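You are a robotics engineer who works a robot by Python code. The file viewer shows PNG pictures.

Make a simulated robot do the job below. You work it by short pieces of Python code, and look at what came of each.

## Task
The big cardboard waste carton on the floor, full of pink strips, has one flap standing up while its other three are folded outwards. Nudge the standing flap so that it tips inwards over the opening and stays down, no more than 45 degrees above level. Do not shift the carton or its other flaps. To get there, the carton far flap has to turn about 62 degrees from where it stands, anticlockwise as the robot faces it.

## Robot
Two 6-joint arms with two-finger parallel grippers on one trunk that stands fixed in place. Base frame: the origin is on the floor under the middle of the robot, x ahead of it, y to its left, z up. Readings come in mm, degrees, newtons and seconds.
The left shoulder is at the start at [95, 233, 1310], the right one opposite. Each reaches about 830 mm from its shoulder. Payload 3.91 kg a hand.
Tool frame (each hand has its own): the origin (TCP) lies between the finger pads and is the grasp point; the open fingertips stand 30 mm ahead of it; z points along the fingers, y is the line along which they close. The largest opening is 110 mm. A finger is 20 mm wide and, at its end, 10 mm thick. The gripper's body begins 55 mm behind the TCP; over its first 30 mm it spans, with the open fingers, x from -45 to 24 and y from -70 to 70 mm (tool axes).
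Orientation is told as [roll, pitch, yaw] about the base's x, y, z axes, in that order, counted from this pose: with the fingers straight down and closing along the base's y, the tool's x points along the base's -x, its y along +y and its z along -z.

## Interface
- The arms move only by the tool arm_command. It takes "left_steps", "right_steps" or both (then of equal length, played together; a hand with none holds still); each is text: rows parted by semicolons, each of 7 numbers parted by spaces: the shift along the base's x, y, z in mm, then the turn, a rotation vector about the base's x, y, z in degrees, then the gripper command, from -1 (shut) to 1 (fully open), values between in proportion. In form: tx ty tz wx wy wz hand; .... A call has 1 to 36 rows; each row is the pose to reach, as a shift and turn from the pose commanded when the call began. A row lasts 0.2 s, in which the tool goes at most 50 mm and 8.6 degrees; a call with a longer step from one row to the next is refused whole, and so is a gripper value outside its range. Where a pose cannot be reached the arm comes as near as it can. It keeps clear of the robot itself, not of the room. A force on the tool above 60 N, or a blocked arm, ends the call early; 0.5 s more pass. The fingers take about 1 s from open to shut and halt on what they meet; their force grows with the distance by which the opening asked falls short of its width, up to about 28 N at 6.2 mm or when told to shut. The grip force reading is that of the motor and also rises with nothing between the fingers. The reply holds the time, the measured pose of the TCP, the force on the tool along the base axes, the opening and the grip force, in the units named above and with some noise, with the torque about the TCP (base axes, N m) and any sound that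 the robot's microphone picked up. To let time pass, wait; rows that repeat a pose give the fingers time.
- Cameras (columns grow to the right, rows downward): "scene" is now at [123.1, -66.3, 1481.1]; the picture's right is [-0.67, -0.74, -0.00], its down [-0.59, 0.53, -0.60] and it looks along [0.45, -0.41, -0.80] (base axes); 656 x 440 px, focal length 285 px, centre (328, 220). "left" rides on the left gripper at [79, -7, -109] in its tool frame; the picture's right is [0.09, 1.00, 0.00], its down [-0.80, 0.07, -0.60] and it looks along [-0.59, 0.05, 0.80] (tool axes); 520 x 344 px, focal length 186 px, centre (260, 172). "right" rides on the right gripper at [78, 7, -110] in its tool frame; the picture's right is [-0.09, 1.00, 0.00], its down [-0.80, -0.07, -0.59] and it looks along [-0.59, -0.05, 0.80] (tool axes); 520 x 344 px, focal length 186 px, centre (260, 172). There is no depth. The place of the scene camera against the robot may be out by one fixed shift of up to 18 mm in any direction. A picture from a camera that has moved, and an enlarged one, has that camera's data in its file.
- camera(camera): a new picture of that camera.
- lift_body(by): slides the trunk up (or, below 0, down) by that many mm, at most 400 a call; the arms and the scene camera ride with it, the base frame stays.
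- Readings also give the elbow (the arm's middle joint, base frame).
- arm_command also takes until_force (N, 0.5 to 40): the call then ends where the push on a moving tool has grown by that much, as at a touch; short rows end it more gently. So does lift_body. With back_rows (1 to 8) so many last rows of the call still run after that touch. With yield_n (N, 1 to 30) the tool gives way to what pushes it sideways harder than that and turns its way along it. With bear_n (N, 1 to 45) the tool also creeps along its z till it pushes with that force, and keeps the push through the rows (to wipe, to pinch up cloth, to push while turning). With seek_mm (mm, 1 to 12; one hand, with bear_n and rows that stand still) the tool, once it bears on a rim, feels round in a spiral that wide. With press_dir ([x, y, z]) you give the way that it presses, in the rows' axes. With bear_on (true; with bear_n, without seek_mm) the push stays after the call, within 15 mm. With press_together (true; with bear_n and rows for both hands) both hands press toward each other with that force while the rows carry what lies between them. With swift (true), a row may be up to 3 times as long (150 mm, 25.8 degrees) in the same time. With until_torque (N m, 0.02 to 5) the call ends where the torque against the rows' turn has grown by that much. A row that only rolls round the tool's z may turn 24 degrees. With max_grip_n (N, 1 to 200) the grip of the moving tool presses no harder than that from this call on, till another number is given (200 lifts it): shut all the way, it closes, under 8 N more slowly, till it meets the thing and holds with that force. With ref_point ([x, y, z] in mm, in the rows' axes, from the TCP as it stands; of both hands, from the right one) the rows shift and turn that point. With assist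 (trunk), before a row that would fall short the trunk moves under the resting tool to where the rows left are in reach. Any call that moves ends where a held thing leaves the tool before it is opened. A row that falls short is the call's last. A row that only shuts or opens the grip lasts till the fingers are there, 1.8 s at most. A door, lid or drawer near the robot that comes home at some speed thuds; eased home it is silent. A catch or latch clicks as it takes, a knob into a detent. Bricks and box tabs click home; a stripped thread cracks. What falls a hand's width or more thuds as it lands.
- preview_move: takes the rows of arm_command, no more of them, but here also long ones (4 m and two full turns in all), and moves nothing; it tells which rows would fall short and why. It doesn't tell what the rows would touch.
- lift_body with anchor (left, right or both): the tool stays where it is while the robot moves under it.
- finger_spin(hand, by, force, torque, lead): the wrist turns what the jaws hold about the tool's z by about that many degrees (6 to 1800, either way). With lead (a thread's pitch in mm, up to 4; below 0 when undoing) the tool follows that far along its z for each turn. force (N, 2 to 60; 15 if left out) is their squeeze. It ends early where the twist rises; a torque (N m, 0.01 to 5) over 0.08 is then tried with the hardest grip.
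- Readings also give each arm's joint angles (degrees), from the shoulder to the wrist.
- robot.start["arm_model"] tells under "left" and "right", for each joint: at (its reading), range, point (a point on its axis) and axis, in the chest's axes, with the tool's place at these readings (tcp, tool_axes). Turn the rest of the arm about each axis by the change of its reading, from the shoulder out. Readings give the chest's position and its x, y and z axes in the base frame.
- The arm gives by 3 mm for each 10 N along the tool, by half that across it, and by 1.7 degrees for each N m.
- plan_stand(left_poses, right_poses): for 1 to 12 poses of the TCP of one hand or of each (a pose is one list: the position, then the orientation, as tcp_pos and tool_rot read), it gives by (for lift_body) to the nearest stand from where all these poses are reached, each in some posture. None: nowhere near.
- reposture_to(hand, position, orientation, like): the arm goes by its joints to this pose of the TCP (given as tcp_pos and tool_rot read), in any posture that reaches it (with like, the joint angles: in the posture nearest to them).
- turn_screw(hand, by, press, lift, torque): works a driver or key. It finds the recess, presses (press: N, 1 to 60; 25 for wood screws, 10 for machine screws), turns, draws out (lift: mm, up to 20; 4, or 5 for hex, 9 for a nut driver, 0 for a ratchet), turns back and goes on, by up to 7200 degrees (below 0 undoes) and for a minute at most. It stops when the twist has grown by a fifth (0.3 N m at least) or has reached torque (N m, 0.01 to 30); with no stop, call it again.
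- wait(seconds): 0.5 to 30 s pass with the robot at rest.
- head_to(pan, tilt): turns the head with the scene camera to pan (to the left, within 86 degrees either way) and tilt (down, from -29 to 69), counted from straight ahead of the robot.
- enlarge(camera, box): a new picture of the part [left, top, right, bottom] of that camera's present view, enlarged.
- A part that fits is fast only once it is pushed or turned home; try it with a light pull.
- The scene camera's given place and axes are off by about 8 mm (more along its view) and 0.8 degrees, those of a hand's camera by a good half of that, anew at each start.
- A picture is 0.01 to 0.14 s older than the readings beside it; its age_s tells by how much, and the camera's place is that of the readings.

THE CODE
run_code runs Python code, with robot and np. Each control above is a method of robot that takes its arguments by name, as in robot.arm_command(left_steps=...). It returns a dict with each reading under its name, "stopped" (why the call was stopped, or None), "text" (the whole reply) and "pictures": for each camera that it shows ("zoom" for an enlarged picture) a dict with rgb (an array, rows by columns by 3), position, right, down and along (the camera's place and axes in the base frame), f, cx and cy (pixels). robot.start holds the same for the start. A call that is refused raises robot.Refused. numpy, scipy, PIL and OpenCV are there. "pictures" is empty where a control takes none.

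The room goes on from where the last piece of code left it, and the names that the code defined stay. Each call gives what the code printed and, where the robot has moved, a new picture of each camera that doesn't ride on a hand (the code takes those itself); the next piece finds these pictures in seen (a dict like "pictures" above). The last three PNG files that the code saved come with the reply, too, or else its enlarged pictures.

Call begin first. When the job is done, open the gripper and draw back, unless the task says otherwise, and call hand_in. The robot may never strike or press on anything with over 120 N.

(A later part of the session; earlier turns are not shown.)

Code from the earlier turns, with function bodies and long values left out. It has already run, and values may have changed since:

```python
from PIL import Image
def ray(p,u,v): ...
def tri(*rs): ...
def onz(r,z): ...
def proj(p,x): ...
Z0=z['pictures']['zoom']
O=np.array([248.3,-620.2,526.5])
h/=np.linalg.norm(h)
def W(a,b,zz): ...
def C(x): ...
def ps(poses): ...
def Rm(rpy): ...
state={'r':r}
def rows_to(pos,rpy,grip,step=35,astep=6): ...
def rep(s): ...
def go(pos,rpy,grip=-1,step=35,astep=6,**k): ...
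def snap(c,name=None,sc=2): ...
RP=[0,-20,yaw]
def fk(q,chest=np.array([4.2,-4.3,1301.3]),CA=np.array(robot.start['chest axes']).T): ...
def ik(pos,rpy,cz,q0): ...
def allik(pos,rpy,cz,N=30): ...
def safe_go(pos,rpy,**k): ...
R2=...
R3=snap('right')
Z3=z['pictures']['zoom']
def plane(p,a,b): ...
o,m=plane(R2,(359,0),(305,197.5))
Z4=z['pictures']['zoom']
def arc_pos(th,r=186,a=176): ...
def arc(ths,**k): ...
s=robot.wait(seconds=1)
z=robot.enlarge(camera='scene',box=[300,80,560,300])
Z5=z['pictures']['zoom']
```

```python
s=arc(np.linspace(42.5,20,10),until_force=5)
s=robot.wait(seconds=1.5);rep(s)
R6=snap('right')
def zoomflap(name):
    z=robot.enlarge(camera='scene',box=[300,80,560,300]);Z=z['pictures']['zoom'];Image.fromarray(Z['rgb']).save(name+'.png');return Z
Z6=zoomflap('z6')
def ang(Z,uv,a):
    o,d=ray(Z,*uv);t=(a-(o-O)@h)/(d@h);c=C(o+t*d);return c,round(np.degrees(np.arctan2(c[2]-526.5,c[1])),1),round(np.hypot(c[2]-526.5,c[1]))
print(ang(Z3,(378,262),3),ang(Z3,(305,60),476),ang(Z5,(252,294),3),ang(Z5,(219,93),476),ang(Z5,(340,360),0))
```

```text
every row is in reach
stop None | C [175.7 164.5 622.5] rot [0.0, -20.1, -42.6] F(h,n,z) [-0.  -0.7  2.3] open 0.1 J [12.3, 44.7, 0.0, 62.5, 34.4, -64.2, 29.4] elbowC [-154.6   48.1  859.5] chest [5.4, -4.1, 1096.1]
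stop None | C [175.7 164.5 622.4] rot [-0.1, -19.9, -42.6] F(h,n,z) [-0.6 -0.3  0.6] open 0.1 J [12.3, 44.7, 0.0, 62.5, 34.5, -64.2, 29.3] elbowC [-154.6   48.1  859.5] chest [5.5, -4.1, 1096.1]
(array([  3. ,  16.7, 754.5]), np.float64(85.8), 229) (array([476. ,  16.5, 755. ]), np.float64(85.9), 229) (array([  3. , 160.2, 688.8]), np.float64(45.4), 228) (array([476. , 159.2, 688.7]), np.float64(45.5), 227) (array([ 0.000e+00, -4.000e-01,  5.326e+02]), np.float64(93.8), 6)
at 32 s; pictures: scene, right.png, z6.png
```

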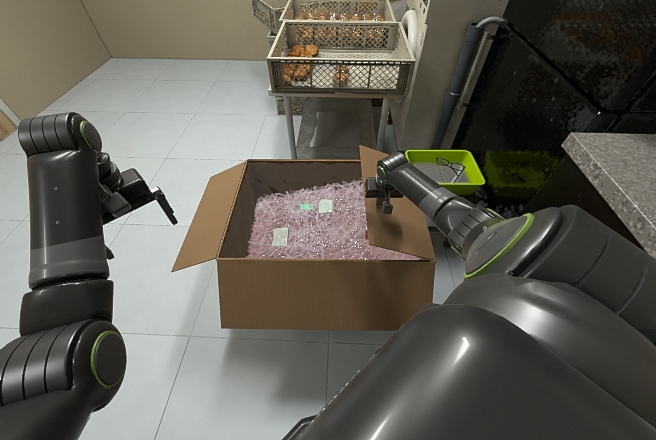

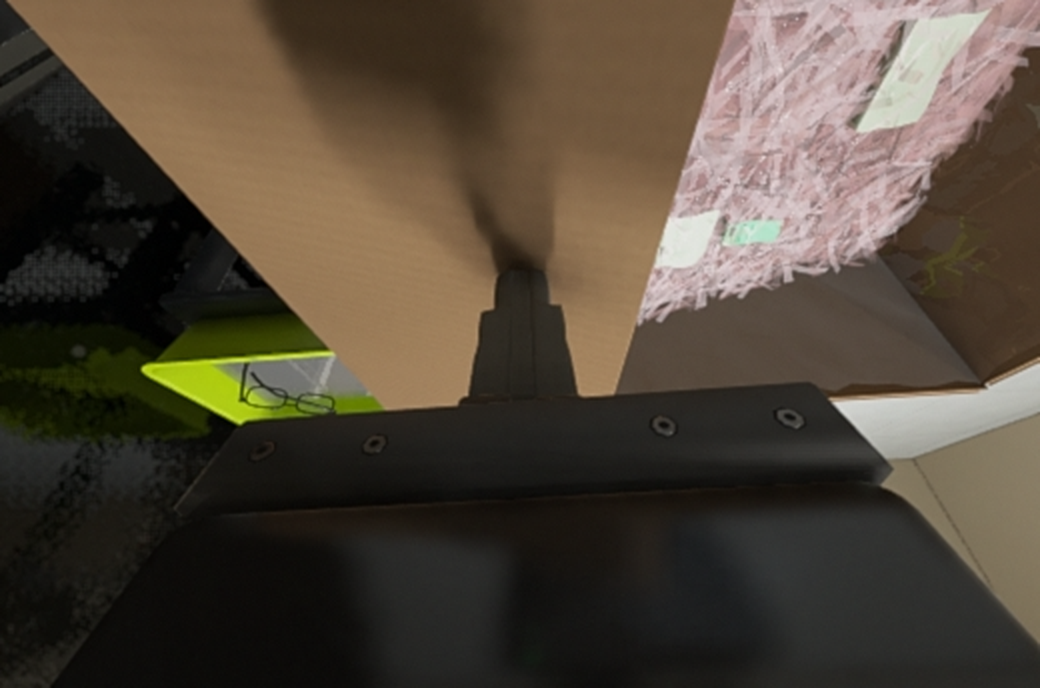

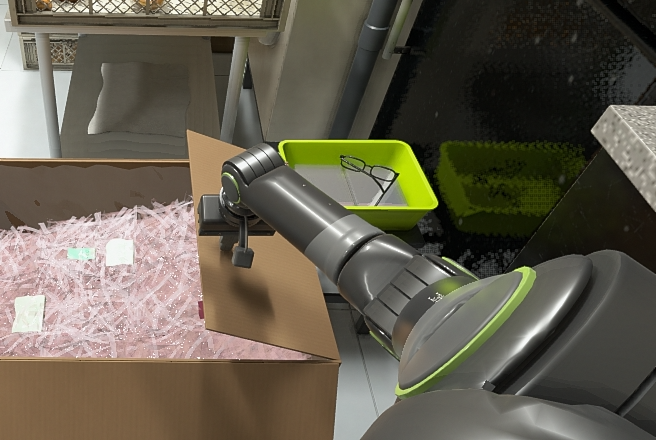

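```python
print(ang(Z6,(205,329),3),ang(Z6,(187,130),476))
s=arc(np.linspace(22.5,45,10))
s=robot.wait(seconds=2);rep(s)
R7=snap('right');Z7=zoomflap('z7')
```

```text
(array([  3. , 213.5, 607.3]), np.float64(20.7), 228) (array([476. , 211.7, 607.2]), np.float64(20.9), 227)
every row is in reach
stop None | C [176.5 121.3 686.9] rot [-0.1, -19.9, -42.6] F(h,n,z) [-0.2 -0.2  0.1] open 0.1 J [6.6, 55.5, 0.0, 72.1, 44.6, -68.7, 31.9] elbowC [-151.8   -2.6  903.3] chest [5.5, -4.5, 1096.1]
stop None | C [176.4 121.5 686.9] rot [-0.1, -19.9, -42.6] F(h,n,z) [ 0.4 -0.7  0.5] open 0.1 J [6.6, 55.5, 0.0, 72.2, 44.6, -68.7, 31.9] elbowC [-151.8   -2.6  903.3] chest [5.4, -4.5, 1096.1]
at 38 s; pictures: scene, right.png, z7.png
```

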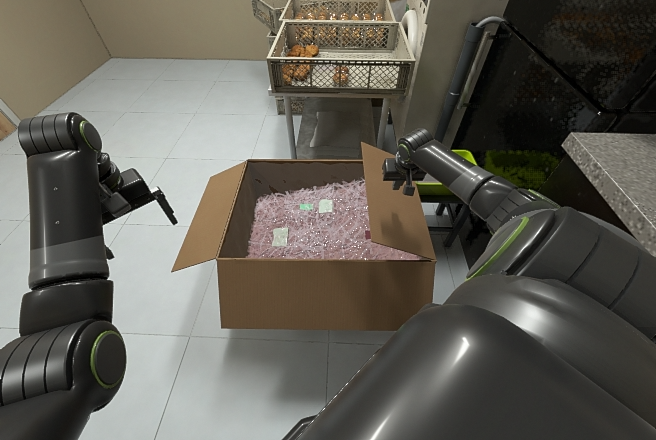

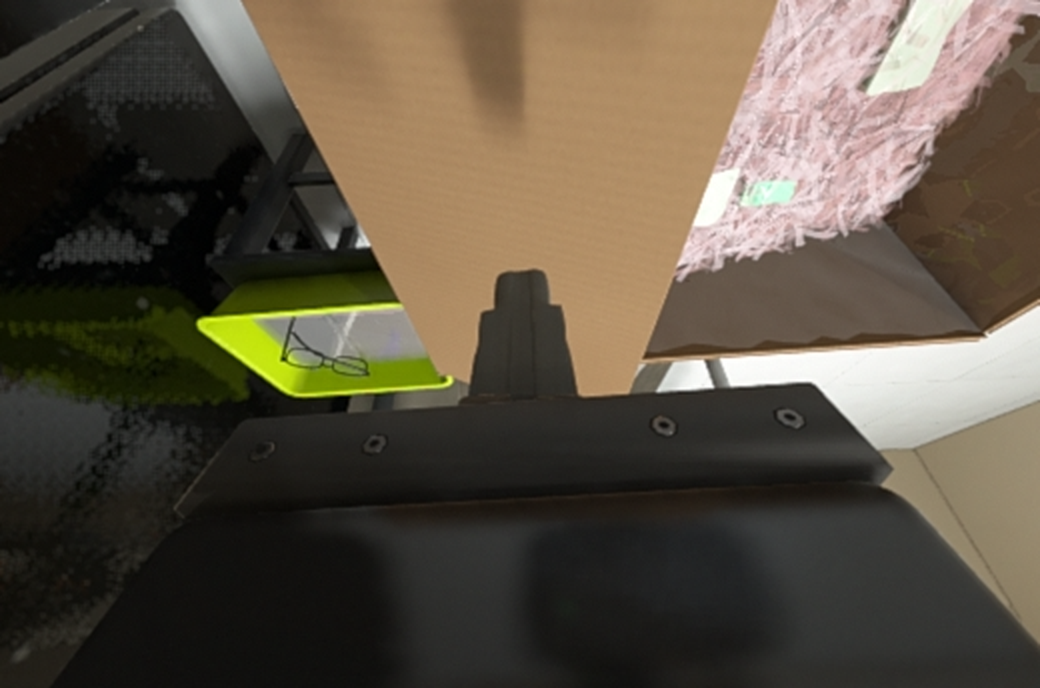

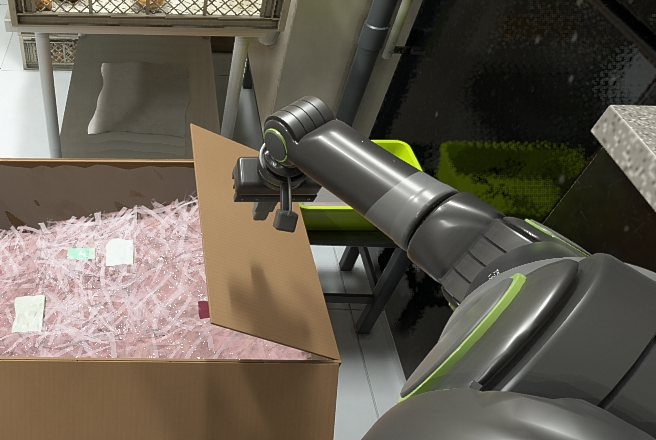

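```python
print(ang(Z7,(211,323),3),ang(Z7,(191,124),476))
s=robot.lift_body(by=205);rep(s)
s=robot.arm_command(right_steps='0 0 0 0 0 0 1; 0 0 0 0 0 0 1');rep(s)
s=safe_go(W(60,0,950),RP,grip=1)
def zb(name):
    z=robot.enlarge(camera='scene',box=[180,130,480,350]);Z=z['pictures']['zoom'];Image.fromarray(Z['rgb']).save(name+'.png');return Z
s=robot.head_to(pan=-42.1,tilt=52.6)
Z8=zb('z8')
s=robot.wait(seconds=30);rep(s)
z=robot.enlarge(camera='scene',box=[180,120,480,340]);Z9=z['pictures']['zoom'];Image.fromarray(Z9['rgb']).save('z9.png')
Image.fromarray(((Z9['rgb'].astype(int)+Z0['rgb'])//2).astype('uint8')).save('blend.png')
print(Z9['position'],Z0['position'])
```

```text
(array([  3. , 206.5, 622.2]), np.float64(24.9), 228) (array([476., 205., 621.]), np.float64(24.7), 226)
stop None | C [176.3 121.3 892.4] rot [-0.1, -19.9, -42.6] F(h,n,z) [-0.4 -0.6 -0.4] open 0.1 J [6.4, 55.5, 0.0, 72.4, 44.6, -68.7, 32.1] elbowC [-151.5   -6.6 1103.1] chest [5.6, -4.2, 1299.7]
stop None | C [175.4 121.6 893.2] rot [-0.1, -19.9, -42.6] F(h,n,z) [ 0.2 -0.5  0.6] open 109.7 J [6.3, 55.6, 0.0, 72.5, 44.8, -68.8, 32.0] elbowC [-151.2   -7.4 1104.5] chest [5.3, -4.0, 1299.7]
every row is in reach
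stop None | C [5.980e+01 5.000e-01 9.496e+02] rot [-0.1, -19.9, -42.6] F(h,n,z) [-0.2  0.2  0.5] open 109.7 J [-46.6, 94.8, 0.0, 98.0, 67.5, -30.9, 59.5] elbowC [-180.9 -113.8 1338.5] chest [3.5, -4.6, 1299.7]
stop None | C [5.990e+01 4.000e-01 9.496e+02] rot [-0.1, -19.9, -42.6] F(h,n,z) [-0.3 -0.4 -0.7] open 109.7 J [-46.6, 94.8, 0.0, 98.0, 67.6, -30.9, 59.4] elbowC [-180.9 -113.8 1338.5] chest [3.4, -4.7, 1299.7]
[ 123.2  -66.2 1480.5] [ 123.1  -66.3 1481.1]
at 76 s; pictures: scene, z8.png, z9.png, blend.png
```

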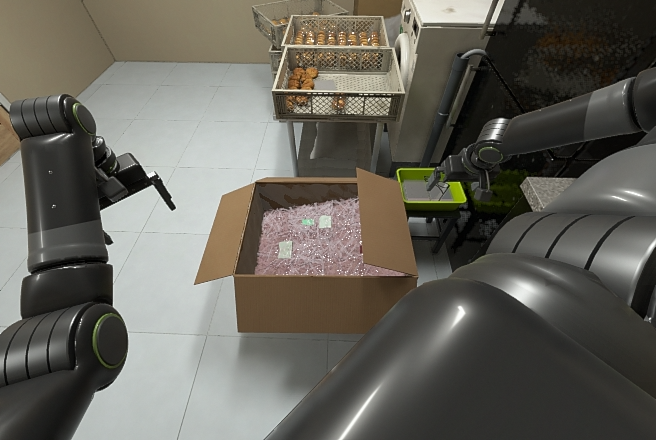

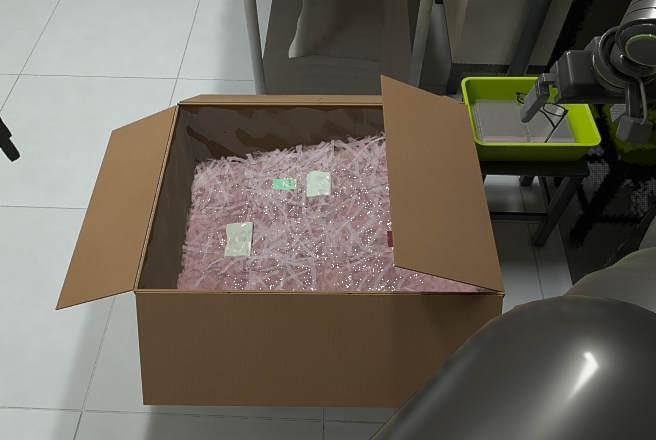

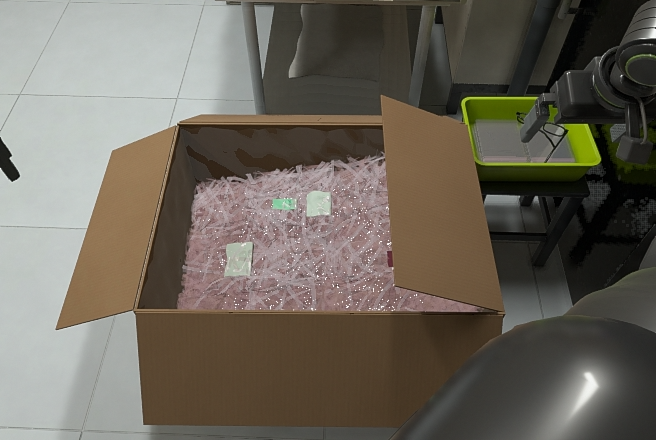

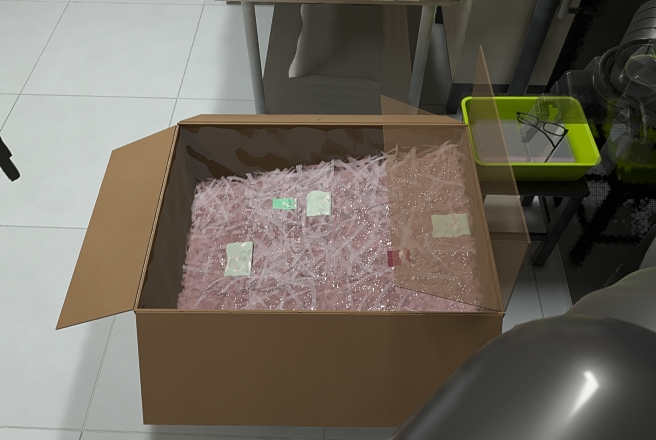

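```python
print(ang(Z8,(394,266),3),ang(Z8,(381,75),476));print(ang(Z9,(394,286),3),ang(Z9,(381,95),476))
```

```text
(array([  3. , 207.9, 621. ]), np.float64(24.4), 228) (array([476. , 205.6, 621.6]), np.float64(24.8), 227)
(array([  3. , 207.9, 620.9]), np.float64(24.4), 228) (array([476. , 205.6, 621.5]), np.float64(24.8), 226)
at 76 s; pictures: none, as the robot has not moved
```

Request:
hand_in()

```text
Handed in.
```

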